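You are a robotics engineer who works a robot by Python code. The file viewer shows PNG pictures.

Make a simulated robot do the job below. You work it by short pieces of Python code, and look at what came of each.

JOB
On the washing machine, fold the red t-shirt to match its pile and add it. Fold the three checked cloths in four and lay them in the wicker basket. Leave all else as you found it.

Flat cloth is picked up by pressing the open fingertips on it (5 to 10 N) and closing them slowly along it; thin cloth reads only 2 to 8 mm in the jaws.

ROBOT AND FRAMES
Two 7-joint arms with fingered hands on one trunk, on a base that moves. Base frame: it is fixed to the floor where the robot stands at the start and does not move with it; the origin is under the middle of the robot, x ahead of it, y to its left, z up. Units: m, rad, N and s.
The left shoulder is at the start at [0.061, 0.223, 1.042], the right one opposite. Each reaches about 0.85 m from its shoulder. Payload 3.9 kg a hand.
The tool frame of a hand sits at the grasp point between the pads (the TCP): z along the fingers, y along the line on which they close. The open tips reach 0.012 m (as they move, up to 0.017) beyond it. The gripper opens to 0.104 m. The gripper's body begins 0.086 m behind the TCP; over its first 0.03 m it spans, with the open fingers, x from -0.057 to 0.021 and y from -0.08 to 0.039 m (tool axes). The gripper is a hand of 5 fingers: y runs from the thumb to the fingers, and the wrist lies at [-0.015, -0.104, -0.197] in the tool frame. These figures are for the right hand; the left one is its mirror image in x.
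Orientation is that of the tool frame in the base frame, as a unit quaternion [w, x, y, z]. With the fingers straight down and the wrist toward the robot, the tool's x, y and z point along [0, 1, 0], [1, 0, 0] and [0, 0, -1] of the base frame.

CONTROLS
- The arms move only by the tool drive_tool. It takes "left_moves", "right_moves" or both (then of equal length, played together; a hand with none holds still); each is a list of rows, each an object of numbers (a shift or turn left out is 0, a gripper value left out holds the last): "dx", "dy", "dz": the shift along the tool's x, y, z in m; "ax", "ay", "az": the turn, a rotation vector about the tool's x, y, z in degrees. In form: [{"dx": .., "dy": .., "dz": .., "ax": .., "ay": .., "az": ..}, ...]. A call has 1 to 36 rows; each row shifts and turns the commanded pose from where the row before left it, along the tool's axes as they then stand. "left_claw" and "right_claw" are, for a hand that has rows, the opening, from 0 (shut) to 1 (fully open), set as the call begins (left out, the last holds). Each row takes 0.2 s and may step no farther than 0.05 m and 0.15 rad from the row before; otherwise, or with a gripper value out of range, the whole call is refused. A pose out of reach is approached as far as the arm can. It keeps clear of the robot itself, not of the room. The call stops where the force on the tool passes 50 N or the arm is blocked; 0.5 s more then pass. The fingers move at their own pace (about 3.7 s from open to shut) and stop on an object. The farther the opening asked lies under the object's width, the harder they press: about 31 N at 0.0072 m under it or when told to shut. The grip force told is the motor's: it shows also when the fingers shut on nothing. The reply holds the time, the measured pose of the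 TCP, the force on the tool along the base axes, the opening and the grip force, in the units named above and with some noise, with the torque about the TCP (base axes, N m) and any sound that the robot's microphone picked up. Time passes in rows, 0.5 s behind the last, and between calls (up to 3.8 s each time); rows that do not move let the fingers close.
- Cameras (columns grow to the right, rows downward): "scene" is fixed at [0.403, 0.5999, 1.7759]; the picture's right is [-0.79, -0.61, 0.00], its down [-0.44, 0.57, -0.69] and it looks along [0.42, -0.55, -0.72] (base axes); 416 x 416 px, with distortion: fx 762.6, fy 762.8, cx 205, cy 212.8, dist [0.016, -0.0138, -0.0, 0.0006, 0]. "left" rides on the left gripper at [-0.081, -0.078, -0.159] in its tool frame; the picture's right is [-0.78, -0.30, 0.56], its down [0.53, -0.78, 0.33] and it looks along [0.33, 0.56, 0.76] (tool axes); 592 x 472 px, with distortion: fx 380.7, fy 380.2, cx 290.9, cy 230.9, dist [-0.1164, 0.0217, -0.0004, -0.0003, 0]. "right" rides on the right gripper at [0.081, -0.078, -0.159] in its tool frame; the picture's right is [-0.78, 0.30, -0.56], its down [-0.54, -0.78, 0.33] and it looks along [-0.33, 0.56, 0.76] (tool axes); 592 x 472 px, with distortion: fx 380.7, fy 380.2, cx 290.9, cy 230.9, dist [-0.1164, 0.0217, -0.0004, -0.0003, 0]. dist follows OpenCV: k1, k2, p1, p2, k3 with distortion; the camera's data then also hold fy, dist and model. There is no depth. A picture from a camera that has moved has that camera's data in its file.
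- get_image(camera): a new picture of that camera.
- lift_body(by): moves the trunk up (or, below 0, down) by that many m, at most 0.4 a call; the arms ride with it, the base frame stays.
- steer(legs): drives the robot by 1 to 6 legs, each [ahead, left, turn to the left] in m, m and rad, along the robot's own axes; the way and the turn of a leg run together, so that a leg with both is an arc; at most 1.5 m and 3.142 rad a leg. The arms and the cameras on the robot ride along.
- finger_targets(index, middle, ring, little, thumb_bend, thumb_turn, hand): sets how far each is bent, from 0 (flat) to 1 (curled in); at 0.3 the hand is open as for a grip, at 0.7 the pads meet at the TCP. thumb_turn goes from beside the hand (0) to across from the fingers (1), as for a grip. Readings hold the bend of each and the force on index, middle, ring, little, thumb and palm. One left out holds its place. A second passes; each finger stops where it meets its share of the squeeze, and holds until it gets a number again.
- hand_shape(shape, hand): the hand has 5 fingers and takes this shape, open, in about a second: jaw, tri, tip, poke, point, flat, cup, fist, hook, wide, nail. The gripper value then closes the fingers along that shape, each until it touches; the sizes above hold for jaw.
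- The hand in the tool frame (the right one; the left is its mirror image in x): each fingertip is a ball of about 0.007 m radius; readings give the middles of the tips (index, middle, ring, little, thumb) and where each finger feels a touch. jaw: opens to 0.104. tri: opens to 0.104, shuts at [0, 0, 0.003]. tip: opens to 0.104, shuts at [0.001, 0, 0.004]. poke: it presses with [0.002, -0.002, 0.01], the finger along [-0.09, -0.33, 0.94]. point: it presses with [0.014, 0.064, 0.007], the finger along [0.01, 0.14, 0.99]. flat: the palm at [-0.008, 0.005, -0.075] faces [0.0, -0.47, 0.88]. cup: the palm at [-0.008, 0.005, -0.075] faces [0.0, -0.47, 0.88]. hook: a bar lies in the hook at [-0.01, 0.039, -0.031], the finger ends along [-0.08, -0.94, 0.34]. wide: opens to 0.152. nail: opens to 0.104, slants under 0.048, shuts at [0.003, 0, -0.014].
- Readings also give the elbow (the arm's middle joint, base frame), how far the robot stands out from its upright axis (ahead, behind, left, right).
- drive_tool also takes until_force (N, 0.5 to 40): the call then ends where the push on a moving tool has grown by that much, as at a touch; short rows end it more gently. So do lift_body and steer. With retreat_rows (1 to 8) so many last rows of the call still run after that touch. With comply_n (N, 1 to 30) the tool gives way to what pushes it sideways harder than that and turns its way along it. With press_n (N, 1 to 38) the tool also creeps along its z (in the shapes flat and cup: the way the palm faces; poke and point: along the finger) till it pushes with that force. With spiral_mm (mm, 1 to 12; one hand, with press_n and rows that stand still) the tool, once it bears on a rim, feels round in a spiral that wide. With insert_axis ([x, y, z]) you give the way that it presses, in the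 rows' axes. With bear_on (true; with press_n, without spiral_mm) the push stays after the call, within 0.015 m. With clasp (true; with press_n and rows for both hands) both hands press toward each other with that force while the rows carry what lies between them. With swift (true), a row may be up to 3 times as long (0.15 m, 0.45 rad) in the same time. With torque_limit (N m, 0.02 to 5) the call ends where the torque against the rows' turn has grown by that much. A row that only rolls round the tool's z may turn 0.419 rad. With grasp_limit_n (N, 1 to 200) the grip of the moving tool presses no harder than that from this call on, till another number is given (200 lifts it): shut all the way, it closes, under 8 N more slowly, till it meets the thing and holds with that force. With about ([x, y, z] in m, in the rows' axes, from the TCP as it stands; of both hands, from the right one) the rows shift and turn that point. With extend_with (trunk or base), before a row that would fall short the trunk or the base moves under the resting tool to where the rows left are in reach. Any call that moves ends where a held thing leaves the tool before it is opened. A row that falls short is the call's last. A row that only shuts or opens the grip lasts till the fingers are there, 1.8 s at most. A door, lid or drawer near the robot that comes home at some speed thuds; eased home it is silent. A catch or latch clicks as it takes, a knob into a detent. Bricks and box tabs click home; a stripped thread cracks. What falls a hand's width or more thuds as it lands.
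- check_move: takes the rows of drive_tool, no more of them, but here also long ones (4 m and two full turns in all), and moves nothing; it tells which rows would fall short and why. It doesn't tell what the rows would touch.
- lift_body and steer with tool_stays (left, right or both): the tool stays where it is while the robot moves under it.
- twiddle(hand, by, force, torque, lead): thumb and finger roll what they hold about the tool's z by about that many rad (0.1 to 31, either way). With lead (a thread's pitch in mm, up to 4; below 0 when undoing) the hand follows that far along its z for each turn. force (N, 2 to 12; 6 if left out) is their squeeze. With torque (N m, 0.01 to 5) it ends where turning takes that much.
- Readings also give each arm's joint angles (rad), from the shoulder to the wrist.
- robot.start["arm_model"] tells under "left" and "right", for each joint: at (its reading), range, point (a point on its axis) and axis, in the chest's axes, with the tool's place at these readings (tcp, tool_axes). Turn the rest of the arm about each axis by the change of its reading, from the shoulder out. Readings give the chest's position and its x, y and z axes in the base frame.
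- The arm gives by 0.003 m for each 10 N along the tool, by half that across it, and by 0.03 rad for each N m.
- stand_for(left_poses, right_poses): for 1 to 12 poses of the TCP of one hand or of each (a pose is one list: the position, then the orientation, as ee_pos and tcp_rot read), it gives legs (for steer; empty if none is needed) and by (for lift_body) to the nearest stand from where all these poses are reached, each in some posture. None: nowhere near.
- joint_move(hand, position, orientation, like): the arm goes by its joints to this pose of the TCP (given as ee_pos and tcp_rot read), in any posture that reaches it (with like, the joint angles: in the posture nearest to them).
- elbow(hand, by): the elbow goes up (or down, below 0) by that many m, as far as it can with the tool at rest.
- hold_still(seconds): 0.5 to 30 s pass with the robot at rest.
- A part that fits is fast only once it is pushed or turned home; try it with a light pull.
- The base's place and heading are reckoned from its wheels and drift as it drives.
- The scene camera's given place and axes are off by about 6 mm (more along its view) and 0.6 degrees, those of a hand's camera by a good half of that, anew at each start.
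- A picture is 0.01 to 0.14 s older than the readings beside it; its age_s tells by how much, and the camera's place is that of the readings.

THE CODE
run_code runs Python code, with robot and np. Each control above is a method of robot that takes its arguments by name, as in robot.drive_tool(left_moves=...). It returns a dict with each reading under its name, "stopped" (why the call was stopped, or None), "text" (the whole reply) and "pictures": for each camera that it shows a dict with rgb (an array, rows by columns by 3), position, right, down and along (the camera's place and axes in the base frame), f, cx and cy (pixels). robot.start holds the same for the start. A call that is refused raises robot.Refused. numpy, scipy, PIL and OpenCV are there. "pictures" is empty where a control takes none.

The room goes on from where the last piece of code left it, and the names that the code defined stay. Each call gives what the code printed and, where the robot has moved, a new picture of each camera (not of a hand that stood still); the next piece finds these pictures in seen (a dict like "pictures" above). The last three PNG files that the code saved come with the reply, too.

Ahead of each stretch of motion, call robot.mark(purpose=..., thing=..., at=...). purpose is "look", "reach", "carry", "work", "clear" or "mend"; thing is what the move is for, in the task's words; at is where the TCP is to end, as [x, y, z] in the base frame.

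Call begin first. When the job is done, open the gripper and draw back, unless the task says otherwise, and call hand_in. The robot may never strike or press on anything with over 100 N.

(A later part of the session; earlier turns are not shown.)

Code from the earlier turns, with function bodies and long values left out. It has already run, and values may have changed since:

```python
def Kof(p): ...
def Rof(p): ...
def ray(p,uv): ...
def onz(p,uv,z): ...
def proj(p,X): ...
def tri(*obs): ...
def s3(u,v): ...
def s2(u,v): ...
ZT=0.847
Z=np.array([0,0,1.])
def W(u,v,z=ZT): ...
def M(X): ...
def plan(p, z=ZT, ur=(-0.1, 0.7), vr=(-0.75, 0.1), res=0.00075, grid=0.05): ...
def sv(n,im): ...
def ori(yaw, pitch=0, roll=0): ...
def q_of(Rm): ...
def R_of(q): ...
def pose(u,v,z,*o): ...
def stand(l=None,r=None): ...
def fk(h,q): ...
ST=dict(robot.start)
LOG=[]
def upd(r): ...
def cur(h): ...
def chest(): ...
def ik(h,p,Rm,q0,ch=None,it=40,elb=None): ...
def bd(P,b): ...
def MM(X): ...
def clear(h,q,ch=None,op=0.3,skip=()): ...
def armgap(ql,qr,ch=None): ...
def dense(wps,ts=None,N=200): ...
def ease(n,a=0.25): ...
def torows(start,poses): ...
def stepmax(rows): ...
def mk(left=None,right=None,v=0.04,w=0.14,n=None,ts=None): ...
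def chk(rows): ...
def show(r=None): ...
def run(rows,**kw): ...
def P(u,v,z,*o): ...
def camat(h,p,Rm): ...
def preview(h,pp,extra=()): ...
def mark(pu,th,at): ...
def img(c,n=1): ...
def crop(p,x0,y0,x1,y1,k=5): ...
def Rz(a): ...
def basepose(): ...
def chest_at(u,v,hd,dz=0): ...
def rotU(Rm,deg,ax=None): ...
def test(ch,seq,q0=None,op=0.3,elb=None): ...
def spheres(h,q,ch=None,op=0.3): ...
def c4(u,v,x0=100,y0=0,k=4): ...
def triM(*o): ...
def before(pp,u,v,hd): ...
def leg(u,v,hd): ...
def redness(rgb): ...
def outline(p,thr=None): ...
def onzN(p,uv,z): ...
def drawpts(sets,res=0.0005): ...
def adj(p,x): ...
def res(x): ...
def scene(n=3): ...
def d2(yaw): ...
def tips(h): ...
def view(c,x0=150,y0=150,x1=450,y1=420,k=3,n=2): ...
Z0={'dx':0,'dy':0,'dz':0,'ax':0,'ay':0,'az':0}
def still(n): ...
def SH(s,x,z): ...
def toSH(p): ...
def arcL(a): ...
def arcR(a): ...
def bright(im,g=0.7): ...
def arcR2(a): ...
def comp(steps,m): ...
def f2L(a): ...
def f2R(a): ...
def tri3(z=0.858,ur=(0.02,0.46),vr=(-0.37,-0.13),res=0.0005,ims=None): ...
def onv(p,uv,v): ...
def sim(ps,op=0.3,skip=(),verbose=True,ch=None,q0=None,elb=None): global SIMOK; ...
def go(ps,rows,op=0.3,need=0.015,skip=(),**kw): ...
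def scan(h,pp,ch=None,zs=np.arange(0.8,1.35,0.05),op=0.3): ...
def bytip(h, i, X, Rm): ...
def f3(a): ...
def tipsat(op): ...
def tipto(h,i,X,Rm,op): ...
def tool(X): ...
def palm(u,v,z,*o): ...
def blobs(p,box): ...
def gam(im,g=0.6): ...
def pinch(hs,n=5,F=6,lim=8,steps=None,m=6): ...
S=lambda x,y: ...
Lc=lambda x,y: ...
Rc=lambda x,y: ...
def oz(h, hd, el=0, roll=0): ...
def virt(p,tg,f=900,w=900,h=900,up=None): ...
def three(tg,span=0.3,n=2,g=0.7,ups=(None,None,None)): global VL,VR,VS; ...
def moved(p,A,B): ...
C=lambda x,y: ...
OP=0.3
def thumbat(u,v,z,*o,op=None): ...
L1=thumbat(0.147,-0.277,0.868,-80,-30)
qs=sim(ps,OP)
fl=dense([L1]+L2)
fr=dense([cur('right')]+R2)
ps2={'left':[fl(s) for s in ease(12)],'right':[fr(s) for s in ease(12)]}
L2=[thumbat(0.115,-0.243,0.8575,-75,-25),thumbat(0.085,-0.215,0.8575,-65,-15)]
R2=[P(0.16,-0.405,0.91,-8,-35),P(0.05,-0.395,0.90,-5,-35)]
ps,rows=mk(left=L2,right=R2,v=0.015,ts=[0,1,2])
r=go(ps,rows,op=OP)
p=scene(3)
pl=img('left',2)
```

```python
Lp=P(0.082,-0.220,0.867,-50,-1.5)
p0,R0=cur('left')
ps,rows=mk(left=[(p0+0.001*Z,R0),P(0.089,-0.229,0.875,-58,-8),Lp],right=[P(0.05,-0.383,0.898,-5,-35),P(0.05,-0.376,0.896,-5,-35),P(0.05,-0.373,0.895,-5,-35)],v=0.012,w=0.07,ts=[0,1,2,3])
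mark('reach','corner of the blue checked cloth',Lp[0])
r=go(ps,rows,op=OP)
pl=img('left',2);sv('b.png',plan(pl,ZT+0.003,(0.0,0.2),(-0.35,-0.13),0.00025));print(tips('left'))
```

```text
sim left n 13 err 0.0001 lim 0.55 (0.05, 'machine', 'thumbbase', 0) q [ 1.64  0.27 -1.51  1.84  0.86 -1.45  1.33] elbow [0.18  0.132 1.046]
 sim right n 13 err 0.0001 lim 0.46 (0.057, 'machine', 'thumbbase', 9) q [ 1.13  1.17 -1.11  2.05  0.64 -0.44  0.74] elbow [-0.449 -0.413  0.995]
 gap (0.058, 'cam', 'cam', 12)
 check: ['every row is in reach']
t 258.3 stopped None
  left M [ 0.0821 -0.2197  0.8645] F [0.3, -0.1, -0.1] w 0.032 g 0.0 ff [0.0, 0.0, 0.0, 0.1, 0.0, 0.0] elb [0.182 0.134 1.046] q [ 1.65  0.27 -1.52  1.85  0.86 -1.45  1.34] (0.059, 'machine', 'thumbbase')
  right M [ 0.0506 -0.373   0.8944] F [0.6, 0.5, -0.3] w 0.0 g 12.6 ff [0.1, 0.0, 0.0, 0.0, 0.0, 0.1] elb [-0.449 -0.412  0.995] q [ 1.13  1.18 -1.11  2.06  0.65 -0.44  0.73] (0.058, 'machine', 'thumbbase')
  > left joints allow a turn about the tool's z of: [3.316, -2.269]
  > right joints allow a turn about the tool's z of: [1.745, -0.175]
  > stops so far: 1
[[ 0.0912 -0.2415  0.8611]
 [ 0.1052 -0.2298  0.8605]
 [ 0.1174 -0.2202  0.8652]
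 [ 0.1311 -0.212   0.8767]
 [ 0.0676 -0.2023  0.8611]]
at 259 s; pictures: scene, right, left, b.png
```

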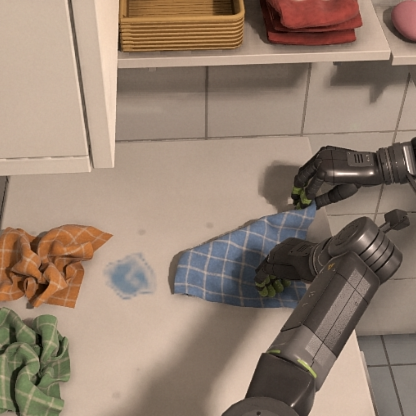

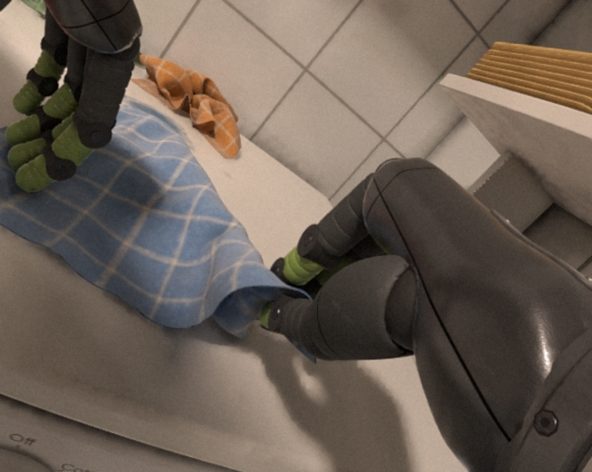

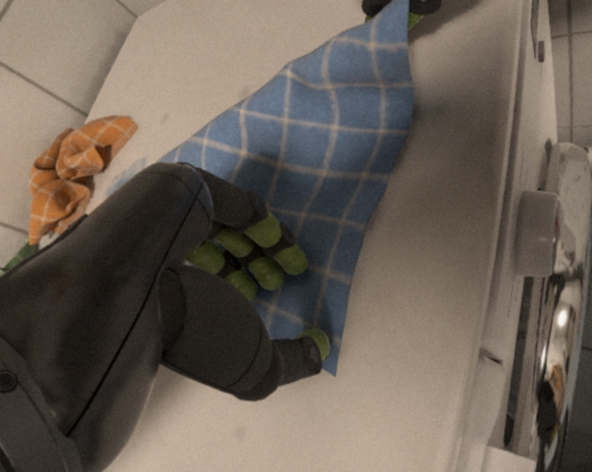

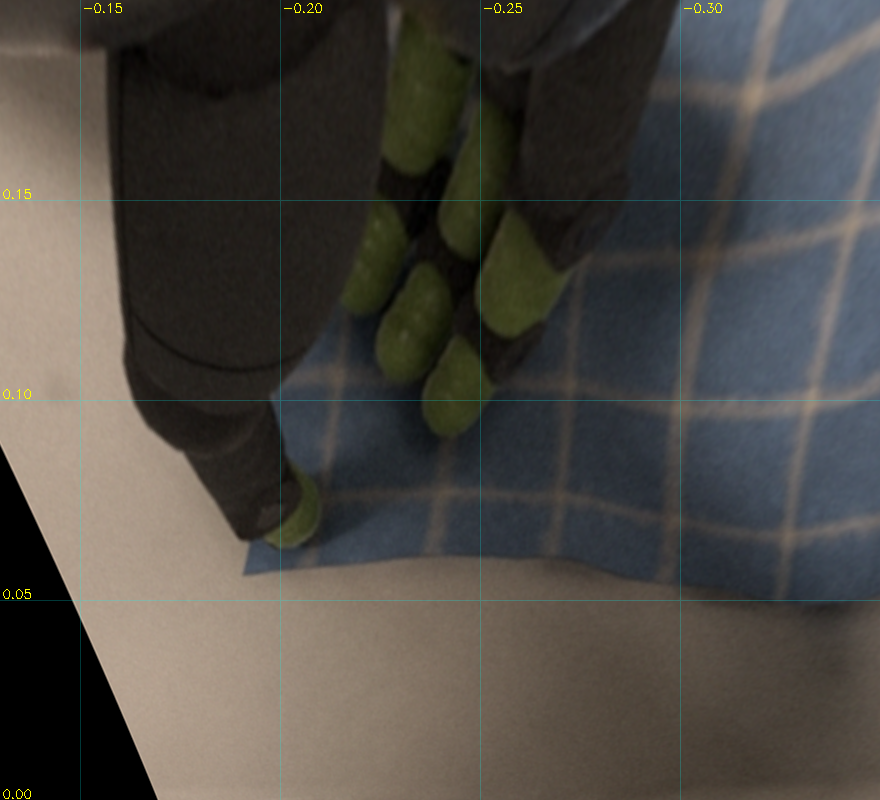

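```python
r=pinch(['left'],n=3,F=6,lim=11,m=7)
sv('a.png',bright(view('left',200,180,450,420,4)))
```

```text
t 263.6 stopped None
  left M [ 0.0821 -0.2197  0.8624] F [-0.5, 0.2, 5.8] w 0.033 g 0.0 ff [0.0, 0.1, 0.1, 0.1, 0.2, 0.1] elb [0.182 0.134 1.044] q [ 1.64  0.27 -1.52  1.84  0.86 -1.45  1.34] (0.057, 'machine', 'thumbbase')
  right M [ 0.0504 -0.3729  0.8942] F [0.6, 0.5, -0.3] w 0.0 g 12.0 ff [0.0, 0.1, 0.0, 0.0, 0.0, 0.1] elb [-0.449 -0.412  0.995] q [ 1.13  1.18 -1.11  2.06  0.65 -0.44  0.73] (0.058, 'machine', 'thumbbase')
  > left joints allow a turn about the tool's z of: [3.316, -2.269]
  > stops so far: 1
t 266.9 stopped None
  left M [ 0.0815 -0.2199  0.8625] F [-1.1, -0.8, 7.6] w 0.0 g 11.1 ff [0.1, 0.0, 0.0, 0.1, 0.0, 0.0] elb [0.182 0.134 1.044] q [ 1.64  0.27 -1.52  1.85  0.86 -1.45  1.34] (0.056, 'machine', 'thumbbase')
  right M [ 0.0503 -0.373   0.8945] F [0.6, 0.5, -0.3] w 0.0 g 12.0 ff [0.0, 0.0, 0.1, 0.0, 0.0, 0.0] elb [-0.449 -0.412  0.995] q [ 1.13  1.18 -1.11  2.06  0.65 -0.44  0.73] (0.058, 'machine', 'thumbbase')
  > left joints allow a turn about the tool's z of: [3.316, -2.269]
  > stops so far: 1
left [[-0.0051, 0.004, 0.004], [0.0099, 0.0002, 0.0038], [0.0267, -0.0016, 0.0019], [0.0415, 0.0016, -0.0123], [0.001, -0.0034, 0.0038]]
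at 267 s; pictures: scene, left, a.png
```

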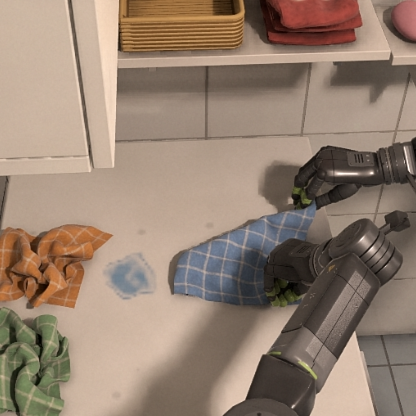

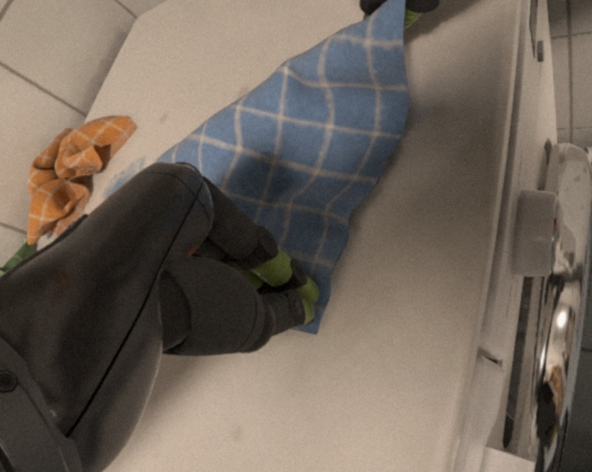

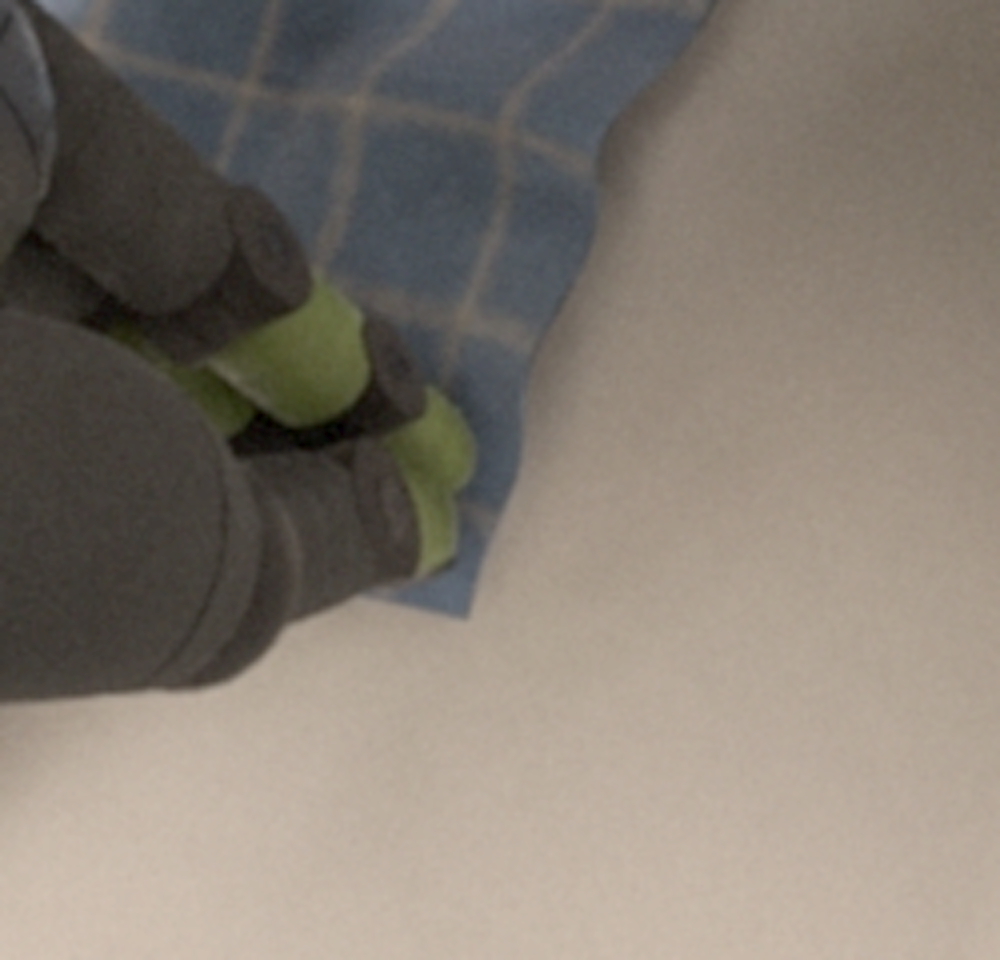

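```python
for i in range(1,len(LOG)):
    a,b=LOG[i-1],LOG[i]
    for h in('left','right'):
        k=h+'_gripper_width'
        if k in a and k in b and a[k]>0.012 and b[k]<0.01:
            Rm=R_of(a[h+'_tcp_rot']);T=MM(np.array(a[h+'_ee_pos'])+np.array(a[h+'_fingertips'])@Rm.T)
            print(i,b['time_s'],h,'w0',a[k],'dt %.1f'%(b['time_s']-a['time_s']),'F0',a[h+'_wrist_force'],'F1',b[h+'_wrist_force'],'ff0',a[h+'_finger forces'][:5],'g',b[h+'_grasp_force'],'tipz',np.round(T[:,2],4),'y after',[t[1] for t in b[h+'_fingertips']],'dp',np.round(M(b[h+'_ee_pos'])-M(a[h+'_ee_pos']),4))
pl=img('left',2);sv('b.png',plan(pl,ZT+0.003,(0.0,0.2),(-0.35,-0.13),0.00025))
```

```text
7 18.2 left w0 0.0204 dt 1.9 F0 [-1.0, 0.3, 7.4] F1 [-0.1, -0.5, 6.2] ff0 [0.0, 0.0, 0.0, 0.1, 0.0] g 31.2 tipz [0.8601 0.9109 0.9193 0.9254 0.8605] y after [0.0057, -0.0033, -0.0068, -0.0075, -0.0073] dp [-0.0058  0.0054 -0.0006]
7 18.2 right w0 0.0286 dt 1.9 F0 [-1.2, 0.0, 7.7] F1 [-0.8, -0.1, 6.4] ff0 [0.0, 0.1, 0.1, 0.1, 0.1] g 30.9 tipz [0.8597 0.8588 0.8647 0.8755 0.8596] y after [0.003, 0.0027, -0.0002, 0.0025, -0.0089] dp [-0.0066  0.0095 -0.0001]
15 42.4 left w0 0.0231 dt 1.5 F0 [0.2, -0.1, 4.9] F1 [0.5, -1.4, 7.3] ff0 [0.0, 0.0, 0.1, 0.0, 2.3] g 15.9 tipz [0.86   0.8584 0.8622 0.8757 0.8592] y after [0.005, 0.0024, -0.0003, 0.0007, -0.0091] dp [ 0.     -0.0103  0.0011]
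15 42.4 right w0 0.0245 dt 1.5 F0 [-0.2, -1.1, 6.9] F1 [-0.8, 1.8, 7.3] ff0 [0.0, 0.0, 0.1, 0.0, 0.1] g 10.8 tipz [0.8597 0.8608 0.8648 0.8761 0.8601] y after [0.0052, 0.002, 0.0016, 0.0031, -0.0096] dp [-0.0058 -0.008   0.0009]
20 50.8 left w0 0.0238 dt 1.7 F0 [-0.9, 0.3, 6.5] F1 [-0.3, -0.1, 6.5] ff0 [0.0, 0.0, 0.0, 0.0, 0.0] g 9.1 tipz [0.86   0.859  0.8643 0.8758 0.8597] y after [0.0041, 0.0053, -0.0002, 0.0017, -0.0101] dp [-0.     -0.0116  0.0006]
27 73.4 right w0 0.0262 dt 2.7 F0 [-0.2, 0.2, 0.0] F1 [0.1, -0.1, 0.0] ff0 [0.0, 0.1, 0.0, 0.0, 0.1] g 0.1 tipz [0.9046 0.9046 0.908  0.9189 0.8777] y after [0.0111, 0.0113, 0.012, 0.0143, -0.0123] dp [-0.0104  0.1813 -0.0187]
29 77.2 left w0 0.036 dt 2.1 F0 [-0.4, 0.3, 5.4] F1 [0.1, 0.4, 6.7] ff0 [0.0, 0.0, 0.0, 0.0, 0.0] g 12.1 tipz [0.8608 0.8614 0.8651 0.8772 0.8602] y after [0.0057, 0.0053, -0.0002, 0.0018, -0.0113] dp [-0.0158  0.0009  0.0008]
39 105.8 left w0 0.0377 dt 2.1 F0 [-0.2, 0.1, 0.5] F1 [-0.3, -0.8, 2.1] ff0 [0.0, 0.0, 0.0, 0.1, 0.1] g 14.9 tipz [0.8594 0.8597 0.8635 0.8725 0.8853] y after [0.0055, 0.0041, -0.0002, 0.0016, -0.0129] dp [-0.0094  0.0011 -0.0073]
50 141.5 left w0 0.0959 dt 2.6 F0 [0.3, -0.2, 0.4] F1 [0.0, -0.6, 0.1] ff0 [0.0, 0.1, 0.0, 0.0, 0.0] g 0.2 tipz [1.2998 1.2943 1.2968 1.3041 1.3181] y after [0.0969, 0.106, 0.0981, 0.0757, 0.0571] dp [-0.07   -0.1011 -0.1085]
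60 164.2 left w0 0.0194 dt 3.0 F0 [-0.1, 0.2, 4.9] F1 [0.9, 0.7, 6.1] ff0 [0.1, 0.0, 0.0, 0.0, 0.0] g 7.7 tipz [0.8596 0.862  0.9211 0.9286 0.8603] y after [0.0004, 0.0054, -0.0047, -0.0063, -0.0069] dp [-0.0001 -0.      0.0002]
67 185.7 left w0 0.0296 dt 3.0 F0 [-0.5, -0.2, 6.5] F1 [0.6, -0.2, 5.6] ff0 [0.1, 0.0, 0.0, 0.1, 1.1] g 9.9 tipz [0.86   0.859  0.8623 0.876  0.8597] y after [0.004, 0.0027, -0.0001, 0.0022, -0.0103] dp [ 0.0004 -0.0003  0.0007]
71 203.2 right w0 0.051 dt 3.6 F0 [1.3, 0.3, 0.7] F1 [1.3, 0.2, 0.8] ff0 [0.0, 0.1, 0.0, 0.0, 0.0] g 12.0 tipz [1.0397 1.024  1.0058 0.9891 1.0344] y after [0.0035, 0.0028, 0.0, 0.0016, -0.0079] dp [-0.0002  0.0002 -0.0001]
80 266.9 left w0 0.033 dt 3.3 F0 [-0.5, 0.2, 5.8] F1 [-1.1, -0.8, 7.6] ff0 [0.0, 0.1, 0.1, 0.1, 0.2] g 11.1 tipz [0.859  0.8584 0.8631 0.8746 0.8586] y after [0.004, 0.0002, -0.0016, 0.0016, -0.0034] dp [-0.0006 -0.0002  0.0001]
at 271 s; pictures: b.png
```

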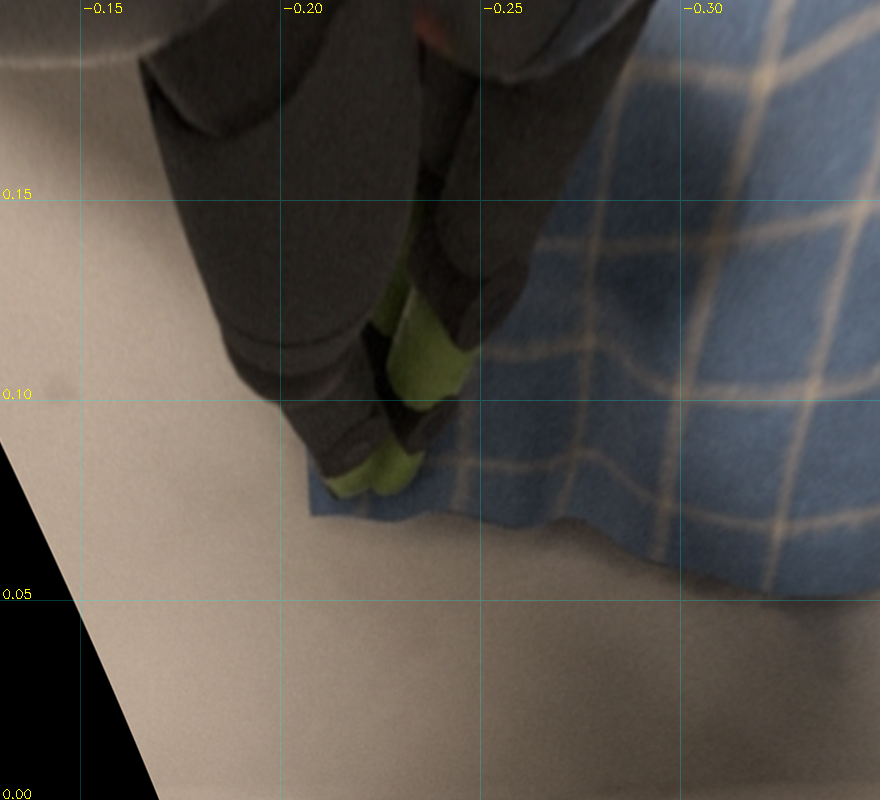

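```python
for L in LOG:
    if 'left_gripper_width' in L and 0.02<L['left_gripper_width']<0.06 and L['time_s']>180: print(L['time_s'],L['left_gripper_width'],L['left_fingertips'][0],L['left_fingertips'][1],L['left_fingertips'][4])
Lp=P(0.0985,-0.2375,0.8685,-48,-0.8)
p0,R0=cur('left')
ps,rows=mk(left=[(p0+0.008*Z,R0),P(0.09,-0.229,0.874,-49,-1),Lp],v=0.006,w=0.07,ts=[0,1,2,3],n=8)
mark('mend','corner of the blue checked cloth',Lp[0])
r=run({'left':rows['left'][:3]});show(r)
r=run({'left':rows['left'][3:]+still(3)},left_claw=0.45);show(r)
pl=img('left',2);sv('b.png',plan(pl,ZT+0.003,(0.0,0.2),(-0.35,-0.13),0.00025));print(tips('left'))
```

```text
181.6 0.0299 [-0.0065, 0.0233, 0.0032] [0.011, 0.0224, 0.0045] [0.0004, -0.024, 0.0026]
182.7 0.0296 [-0.0055, 0.0221, 0.0036] [0.011, 0.022, 0.0047] [0.0004, -0.024, 0.0026]
216.5 0.0452 [-0.0063, 0.031, 0.0039] [0.0105, 0.0295, 0.004] [0.0002, -0.0307, 0.0033]
234.9 0.0452 [-0.0063, 0.031, 0.0039] [0.0105, 0.0295, 0.004] [0.0002, -0.0307, 0.0033]
246.5 0.0323 [-0.0069, 0.0225, 0.0039] [0.0113, 0.0225, 0.0045] [-0.0004, -0.0231, 0.003]
248.6 0.0309 [-0.0069, 0.0225, 0.0039] [0.0113, 0.0225, 0.0045] [-0.0004, -0.0231, 0.003]
253.9 0.034 [-0.0069, 0.0225, 0.0039] [0.0113, 0.0225, 0.0045] [0.0001, -0.0259, 0.0022]
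258.3 0.032 [-0.0069, 0.0225, 0.0039] [0.0113, 0.0225, 0.0045] [0.0001, -0.0227, 0.0029]
263.6 0.033 [-0.0069, 0.0225, 0.0039] [0.0113, 0.0225, 0.0045] [0.0009, -0.0234, 0.0032]
t 272.2 stopped None
  left M [ 0.082  -0.22    0.8646] F [0.1, 0.0, 0.2] w 0.0 g 10.7 ff [0.0, 0.0, 0.0, 0.0, 0.0, 0.0] elb [0.182 0.134 1.045] q [ 1.65  0.27 -1.51  1.85  0.86 -1.46  1.34] (0.059, 'machine', 'thumbbase')
  right M [ 0.0506 -0.373   0.8947] F [0.5, 0.5, -0.2] w 0.0 g 12.2 ff [0.0, 0.0, 0.1, 0.0, 0.0, 0.0] elb [-0.449 -0.412  0.995] q [ 1.13  1.18 -1.11  2.06  0.65 -0.44  0.73] (0.058, 'machine', 'thumbbase')
  > left joints allow a turn about the tool's z of: [3.316, -2.269]
  > stops so far: 1
t 274.6 stopped None
  left M [ 0.0989 -0.2371  0.8646] F [0.0, 0.0, 0.1] w 0.0452 g 0.0 ff [0.1, 0.1, 0.0, 0.0, 0.0, 0.0] elb [0.177 0.122 1.045] q [ 1.65  0.24 -1.5   1.74  0.88 -1.44  1.29] (0.06, 'machine', 'thumbbase')
  right M [ 0.0506 -0.373   0.8944] F [0.5, 0.5, -0.2] w 0.0 g 11.9 ff [0.0, 0.0, 0.1, 0.1, 0.0, 0.0] elb [-0.449 -0.412  0.995] q [ 1.13  1.18 -1.11  2.06  0.65 -0.44  0.73] (0.058, 'machine', 'thumbbase')
  > left joints allow a turn about the tool's z of: [2.618, -1.92]
  > stops so far: 1
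[[ 0.1141 -0.2634  0.8608]
 [ 0.1269 -0.2524  0.8608]
 [ 0.1398 -0.2418  0.8651]
 [ 0.1525 -0.2325  0.8777]
 [ 0.0782 -0.214   0.8611]]
at 275 s; pictures: scene, left, b.png
```

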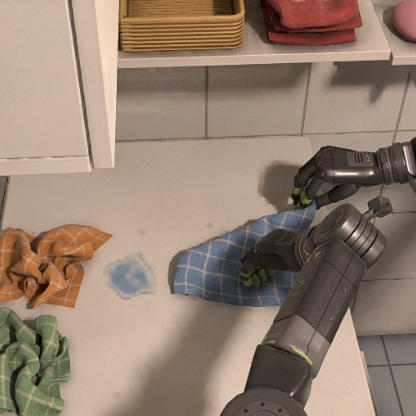

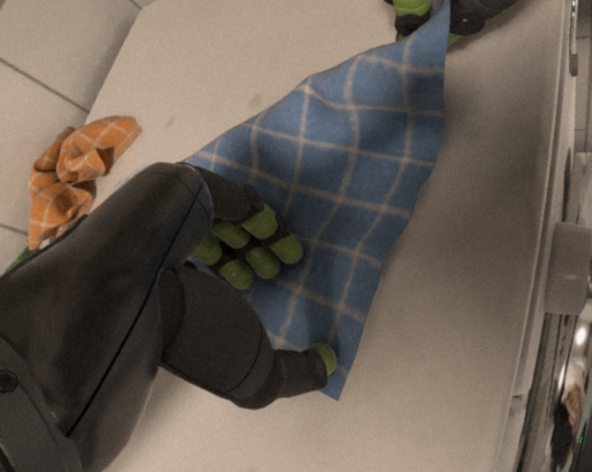

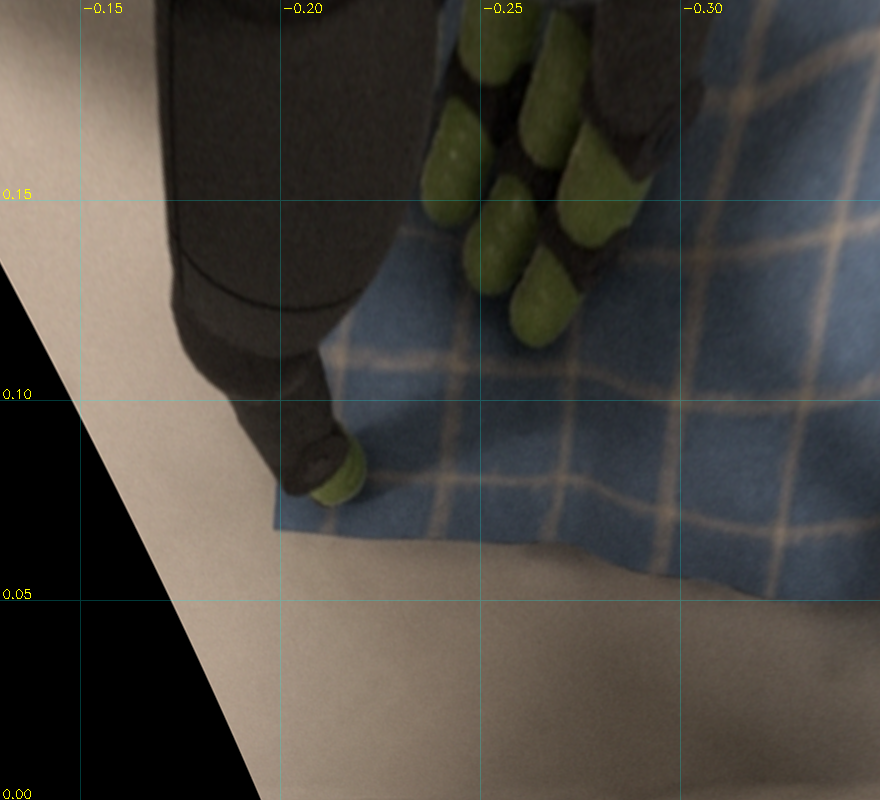

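```python
r=run({'left':[dict(Z0,dy=-0.003),dict(Z0,dy=-0.003)]})
r=pinch(['left'],n=3,F=8.5,lim=11,m=8)
sv('a.png',bright(view('left',200,180,450,420,4)))
```

```text
t 280.6 stopped None
  left M [ 0.0952 -0.233   0.8621] F [-0.1, -0.7, 9.7] w 0.0462 g 0.0 ff [0.0, 0.1, 0.0, 0.0, 0.7, 0.1] elb [0.177 0.125 1.042] q [ 1.64  0.24 -1.5   1.75  0.87 -1.45  1.31] (0.057, 'machine', 'thumbbase')
  right M [ 0.0503 -0.3729  0.8941] F [0.4, 0.4, -0.3] w 0.0 g 11.9 ff [0.0, 0.0, 0.0, 0.0, 0.0, 0.0] elb [-0.449 -0.412  0.995] q [ 1.13  1.18 -1.11  2.06  0.65 -0.44  0.73] (0.058, 'machine', 'thumbbase')
  > left joints allow a turn about the tool's z of: [2.793, -2.094]
  > stops so far: 1
t 284.8 stopped None
  left M [ 0.0945 -0.2329  0.8622] F [-2.6, -0.4, 8.3] w 0.0 g 11.0 ff [0.0, 0.0, 0.0, 0.1, 0.1, 0.1] elb [0.177 0.125 1.042] q [ 1.64  0.24 -1.5   1.75  0.87 -1.45  1.31] (0.057, 'machine', 'thumbbase')
  right M [ 0.0503 -0.3732  0.8948] F [0.4, 0.6, -0.4] w 0.0 g 11.5 ff [0.0, 0.0, 0.0, 0.0, 0.1, 0.0] elb [-0.448 -0.413  0.995] q [ 1.13  1.18 -1.11  2.06  0.65 -0.44  0.72] (0.059, 'machine', 'thumbbase')
  > left joints allow a turn about the tool's z of: [2.793, -2.094]
  > stops so far: 1
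left [[-0.0071, -0.0013, 0.0029], [0.0102, -0.0005, 0.0045], [0.0274, -0.0009, -0.0002], [0.0427, 0.0015, -0.0124], [0.0023, -0.0061, 0.0031]]
at 285 s; pictures: scene, left, a.png
```

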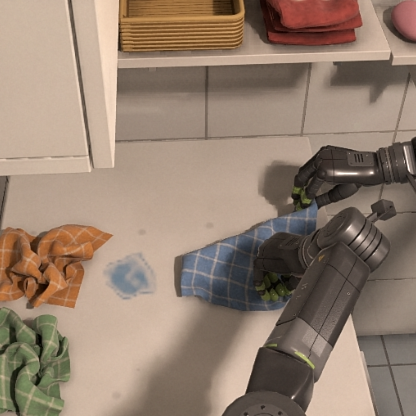

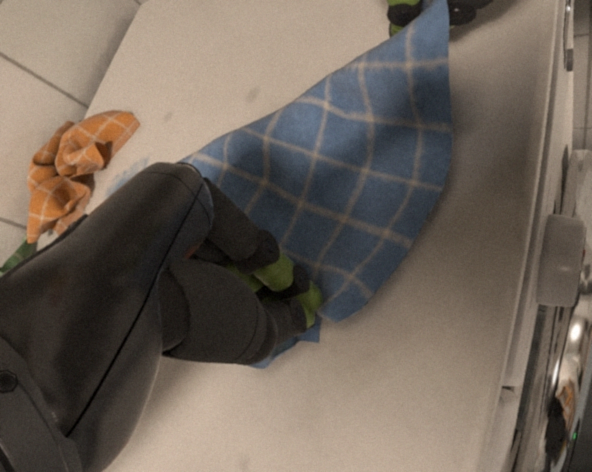

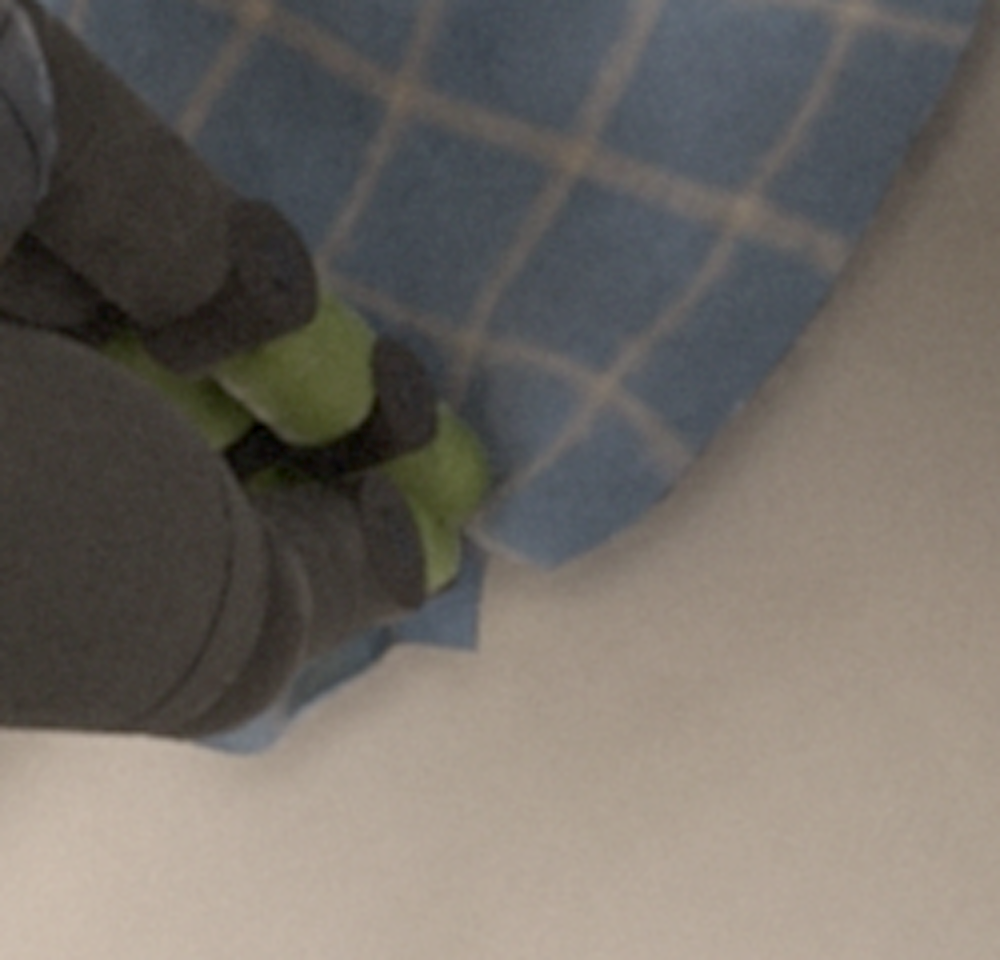

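```python
p0,R0=cur('left')
r=run({'left':torows((p0,R0),[(p0+Z*z,R0) for z in(0.004,0.009,0.015,0.02)])});show(r);print(ST['left_fingertips'])
sv('a.png',bright(view('left',200,180,450,420,4)))
```

```text
t 290.0 stopped None
  left M [ 0.0945 -0.2325  0.8779] F [0.0, -0.2, -0.2] w 0.0 g 11.1 ff [0.0, 0.0, 0.0, 0.0, 0.1, 0.1] elb [0.178 0.123 1.05 ] q [ 1.66  0.24 -1.48  1.76  0.9  -1.48  1.3 ] (0.073, 'machine', 'thumbbase')
  right M [ 0.0506 -0.3733  0.8952] F [0.6, 0.7, -0.6] w 0.0 g 12.0 ff [0.0, 0.0, 0.1, 0.1, 0.0, 0.1] elb [-0.449 -0.412  0.996] q [ 1.13  1.18 -1.11  2.06  0.65 -0.44  0.73] (0.059, 'machine', 'thumbbase')
  > left joints allow a turn about the tool's z of: [2.618, -1.92]
  > stops so far: 1
[[-0.0071, -0.0013, 0.0029], [0.0105, -0.0009, 0.0043], [0.0274, -0.0009, -0.0002], [0.0427, 0.0015, -0.0124], [0.0027, -0.0044, 0.0032]]
at 290 s; pictures: scene, left, a.png
```

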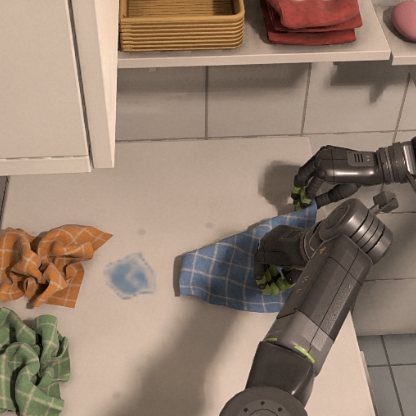

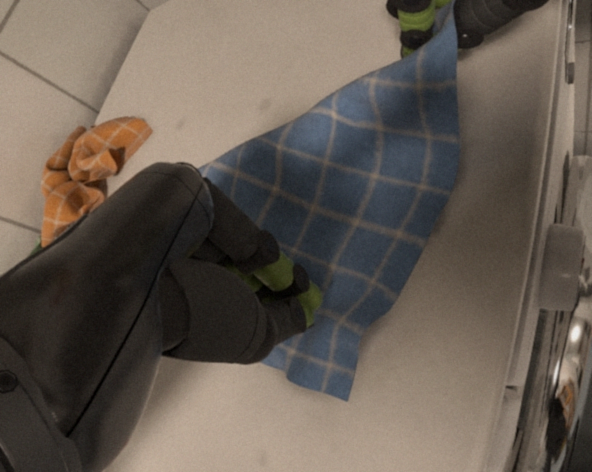

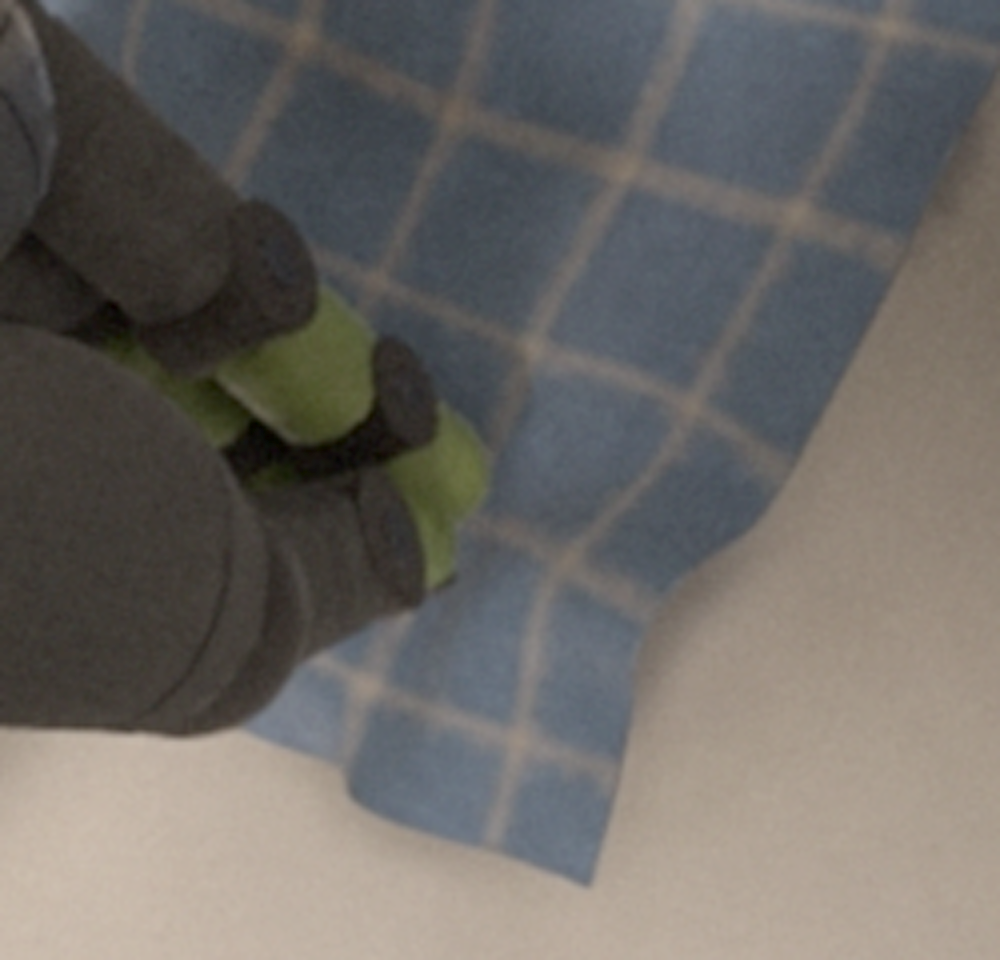

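```python
p=scene(3);pl=img('left',2)
sv('a.png',plan(p,ZT+0.003,(0.0,0.35),(-0.45,-0.1),0.0004))
sv('b.png',plan(pl,ZT+0.003,(0.0,0.2),(-0.35,-0.13),0.00025))
for yw in(-15,-25):
  for R in (P(0.05,-0.373,0.895,-5,-35),P(0.04,-0.38,0.895,5,-45)):
    ps,rows=mk(left=[P(0.09,-0.225,0.868,yw,-0.8)],right=[R]);sim(ps,0.4)
```

```text
sim left n 6 err 0.0000 lim 0.16 (0.061, 'machine', 'thumbbase', 5) q [ 1.64  0.07 -1.49  1.65  0.86 -1.85  1.81] elbow [0.149 0.075 1.042]
 sim right n 6 err 0.0002 lim 0.46 (0.057, 'machine', 'thumbbase', 0) q [ 1.13  1.17 -1.1   2.05  0.65 -0.45  0.73] elbow [-0.449 -0.414  0.994]
 gap (0.048, 'cam', 'cam', 3)
 sim left n 6 err 0.0000 lim 0.16 (0.061, 'machine', 'thumbbase', 5) q [ 1.64  0.07 -1.49  1.65  0.86 -1.85  1.81] elbow [0.149 0.075 1.042]
 sim right n 6 err 0.0002 lim 0.47 (0.05, 'machine', 'thumbbase', 5) q [ 1.26  1.26 -1.38  1.94  0.79  0.04  0.56] elbow [-0.469 -0.413  1.018]
 gap (0.064, 'cam', 'cam', 0)
 sim left n 4 err 0.0000 lim 0.27 (0.061, 'machine', 'thumbbase', 3) q [ 1.64  0.13 -1.5   1.71  0.85 -1.74  1.68] elbow [0.159 0.09  1.044]
 sim right n 4 err 0.0000 lim 0.46 (0.057, 'machine', 'thumbbase', 0) q [ 1.13  1.17 -1.1   2.05  0.65 -0.45  0.73] elbow [-0.449 -0.414  0.994]
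 gap (0.045, 'cam', 'cam', 3)
 sim left n 4 err 0.0000 lim 0.27 (0.061, 'machine', 'thumbbase', 3) q [ 1.64  0.13 -1.5   1.71  0.85 -1.74  1.68] elbow [0.159 0.09  1.044]
 sim right n 4 err 0.0001 lim 0.48 (0.05, 'machine', 'thumbbase', 3) q [ 1.26  1.26 -1.38  1.94  0.79  0.04  0.56] elbow [-0.469 -0.413  1.017]
 gap (0.069, 'cam', 'cam', 0)
at 295 s; pictures: a.png, b.png
```

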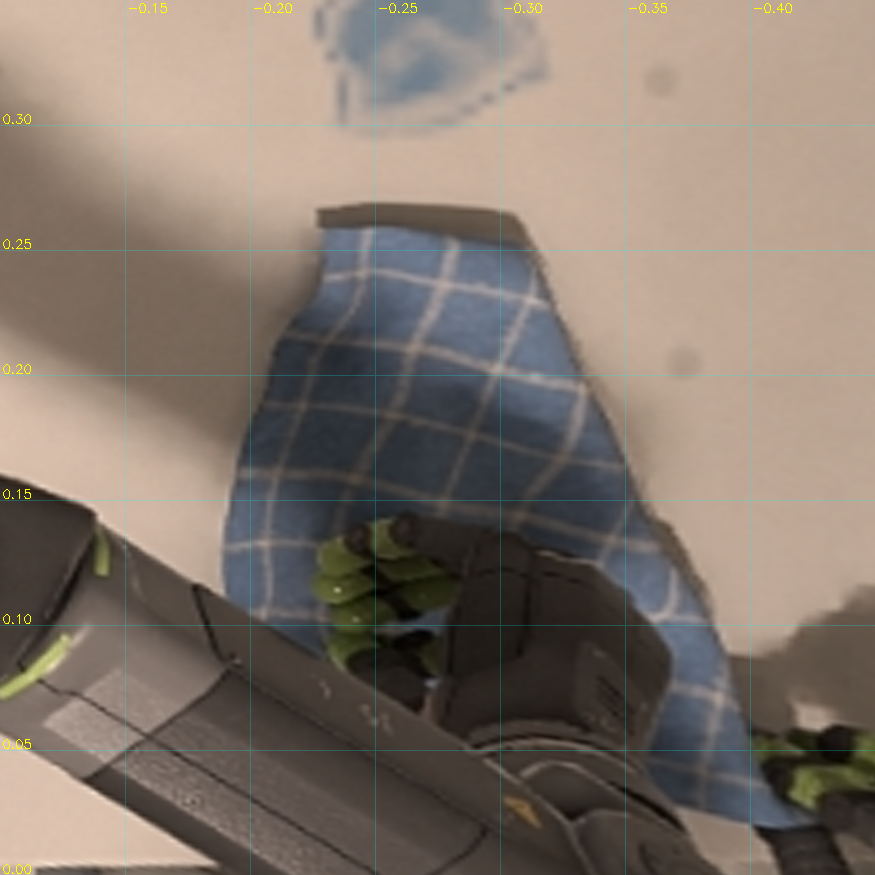

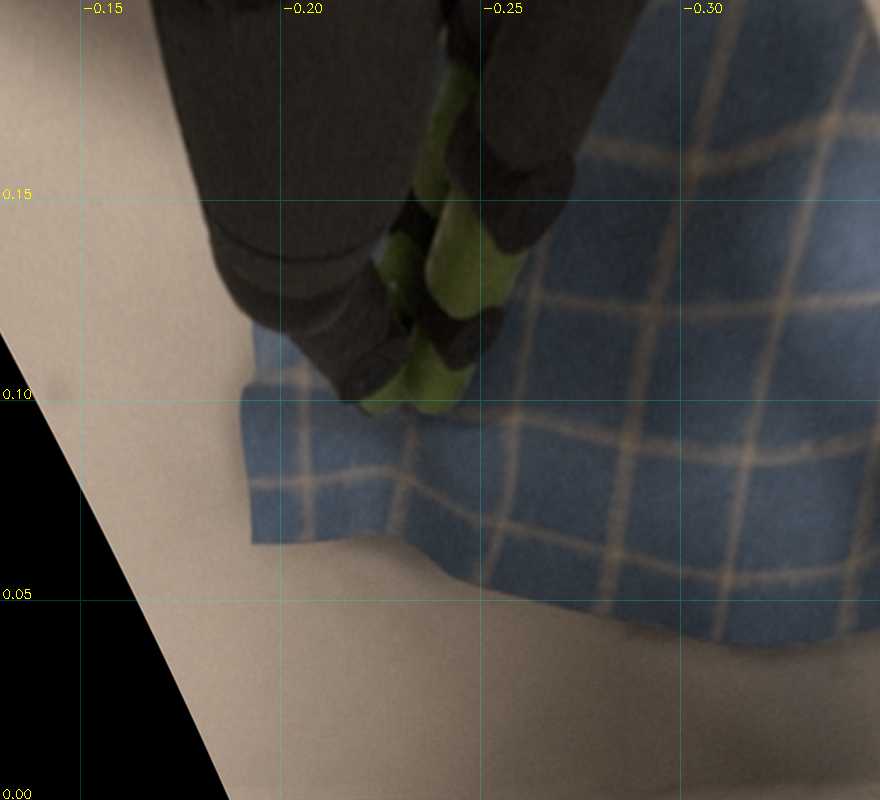

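```python
Lp=P(0.0995,-0.218,0.8665,-10,-0.8)
ps,rows=mk(left=[P(0.098,-0.221,0.879,-18,-0.8),Lp],v=0.01,w=0.09,ts=[0,2,1+2])
mark('mend','corner of the blue checked cloth',Lp[0])
r=go(ps,rows,op=0.41,left_claw=0.41)
pl=img('left',2);sv('b.png',plan(pl,ZT+0.003,(0.0,0.2),(-0.35,-0.13),0.00025));print(tips('left'))
```

```text
sim left n 12 err 0.0001 lim 0.12 (0.06, 'machine', 'thumbbase', 11) q [ 1.63  0.08 -1.49  1.63  0.86 -1.89  1.87] elbow [0.15  0.076 1.041]
 gap (0.056, 'cam', 'cam', 3)
 check: ['every row is in reach']
t 297.5 stopped None
  left M [ 0.1002 -0.2184  0.8662] F [0.1, 0.0, 0.3] w 0.0418 g 0.0 ff [0.0, 0.0, 0.1, 0.0, 0.0, 0.1] elb [0.152 0.078 1.07 ] q [ 1.73  0.08 -1.6   1.64  0.96 -1.81  1.94] (0.061, 'machine', 'thumbbase')
  right M [ 0.0507 -0.3732  0.8947] F [0.6, 0.6, -0.5] w 0.0 g 11.8 ff [0.0, 0.0, 0.0, 0.1, 0.1, 0.0] elb [-0.449 -0.412  0.996] q [ 1.13  1.18 -1.11  2.06  0.65 -0.44  0.73] (0.059, 'machine', 'thumbbase')
  > left joints allow a turn about the tool's z of: [3.491, -1.571]
  > stops so far: 1
[[ 0.1263 -0.2294  0.8625]
 [ 0.1298 -0.2121  0.8629]
 [ 0.1335 -0.1976  0.8657]
 [ 0.1387 -0.1805  0.8788]
 [ 0.0705 -0.2138  0.8626]]
at 298 s; pictures: scene, left, b.png
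```

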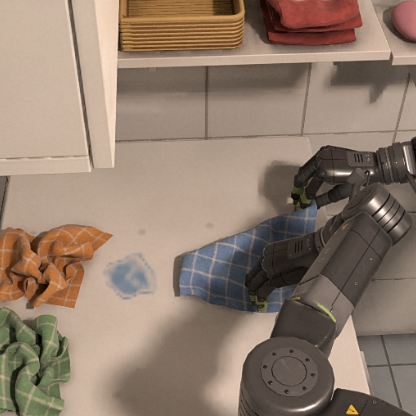

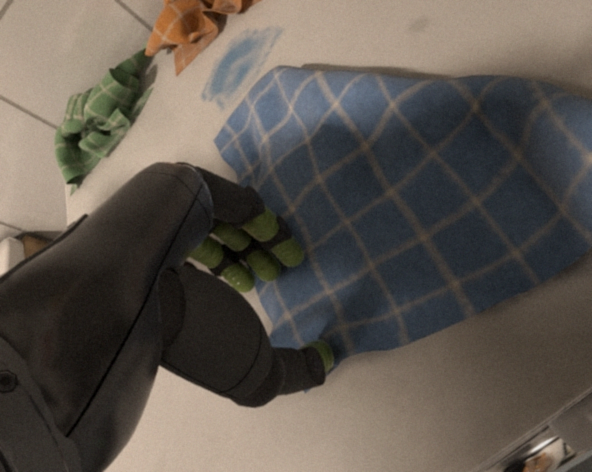

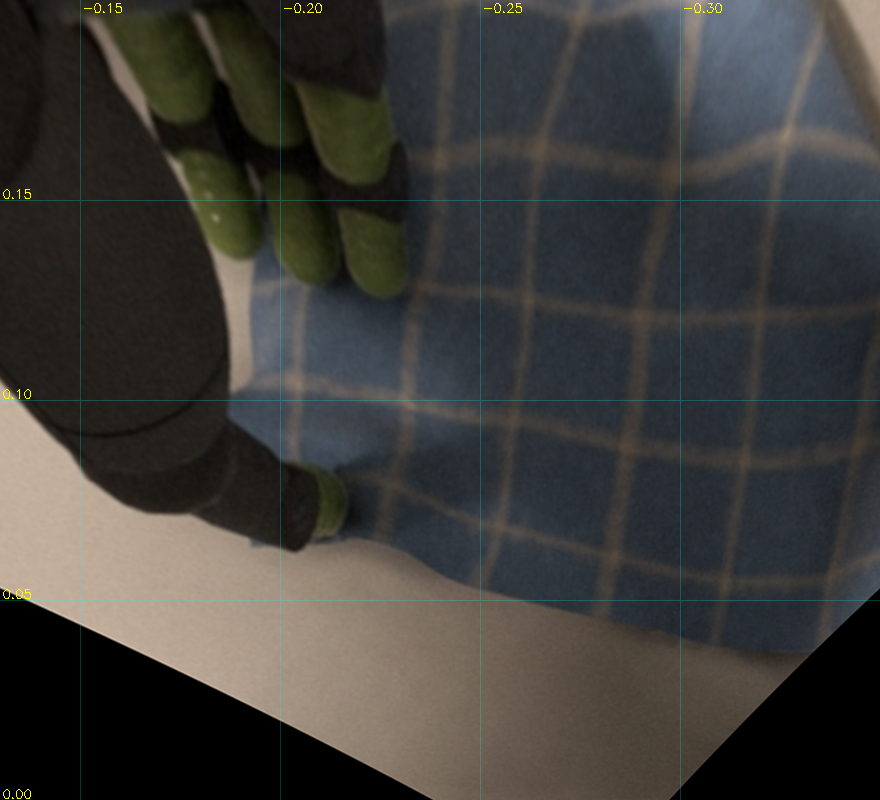

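```python
r=pinch(['left'],n=3,F=6.5,lim=11,m=8)
sv('a.png',bright(view('left',200,180,450,420,4)))
```

```text
t 302.8 stopped None
  left M [ 0.1    -0.2183  0.8623] F [-0.1, -0.2, 8.2] w 0.0425 g 0.0 ff [0.0, 0.1, 0.0, 0.1, 0.4, 0.0] elb [0.153 0.079 1.067] q [ 1.72  0.08 -1.6   1.64  0.96 -1.8   1.94] (0.057, 'machine', 'thumbbase')
  right M [ 0.0504 -0.3731  0.8948] F [0.8, 0.5, -0.3] w 0.0 g 12.1 ff [0.0, 0.0, 0.1, 0.0, 0.0, 0.0] elb [-0.448 -0.413  0.996] q [ 1.13  1.18 -1.11  2.06  0.65 -0.44  0.73] (0.059, 'machine', 'thumbbase')
  > left joints allow a turn about the tool's z of: [3.491, -1.571]
  > stops so far: 1
t 306.6 stopped None
  left M [ 0.0997 -0.2183  0.8632] F [-1.5, 0.0, 6.6] w 0.0 g 10.4 ff [0.1, 0.1, 0.0, 0.1, 1.9, 0.0] elb [0.152 0.078 1.067] q [ 1.72  0.08 -1.6   1.64  0.96 -1.8   1.94] (0.058, 'machine', 'thumbbase')
  right M [ 0.0504 -0.373   0.8951] F [0.7, 0.5, -0.3] w 0.0 g 11.8 ff [0.1, 0.1, 0.0, 0.0, 0.0, 0.0] elb [-0.448 -0.413  0.996] q [ 1.13  1.18 -1.11  2.06  0.65 -0.44  0.73] (0.059, 'machine', 'thumbbase')
  > left joints allow a turn about the tool's z of: [3.491, -1.571]
  > stops so far: 1
left [[-0.0064, 0.0011, 0.0045], [0.0106, 0.0007, 0.0057], [0.027, 0.0002, 0.0008], [0.0432, 0.0019, -0.0121], [0.0014, -0.0104, 0.0044]]
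at 307 s; pictures: scene, left, a.png
```

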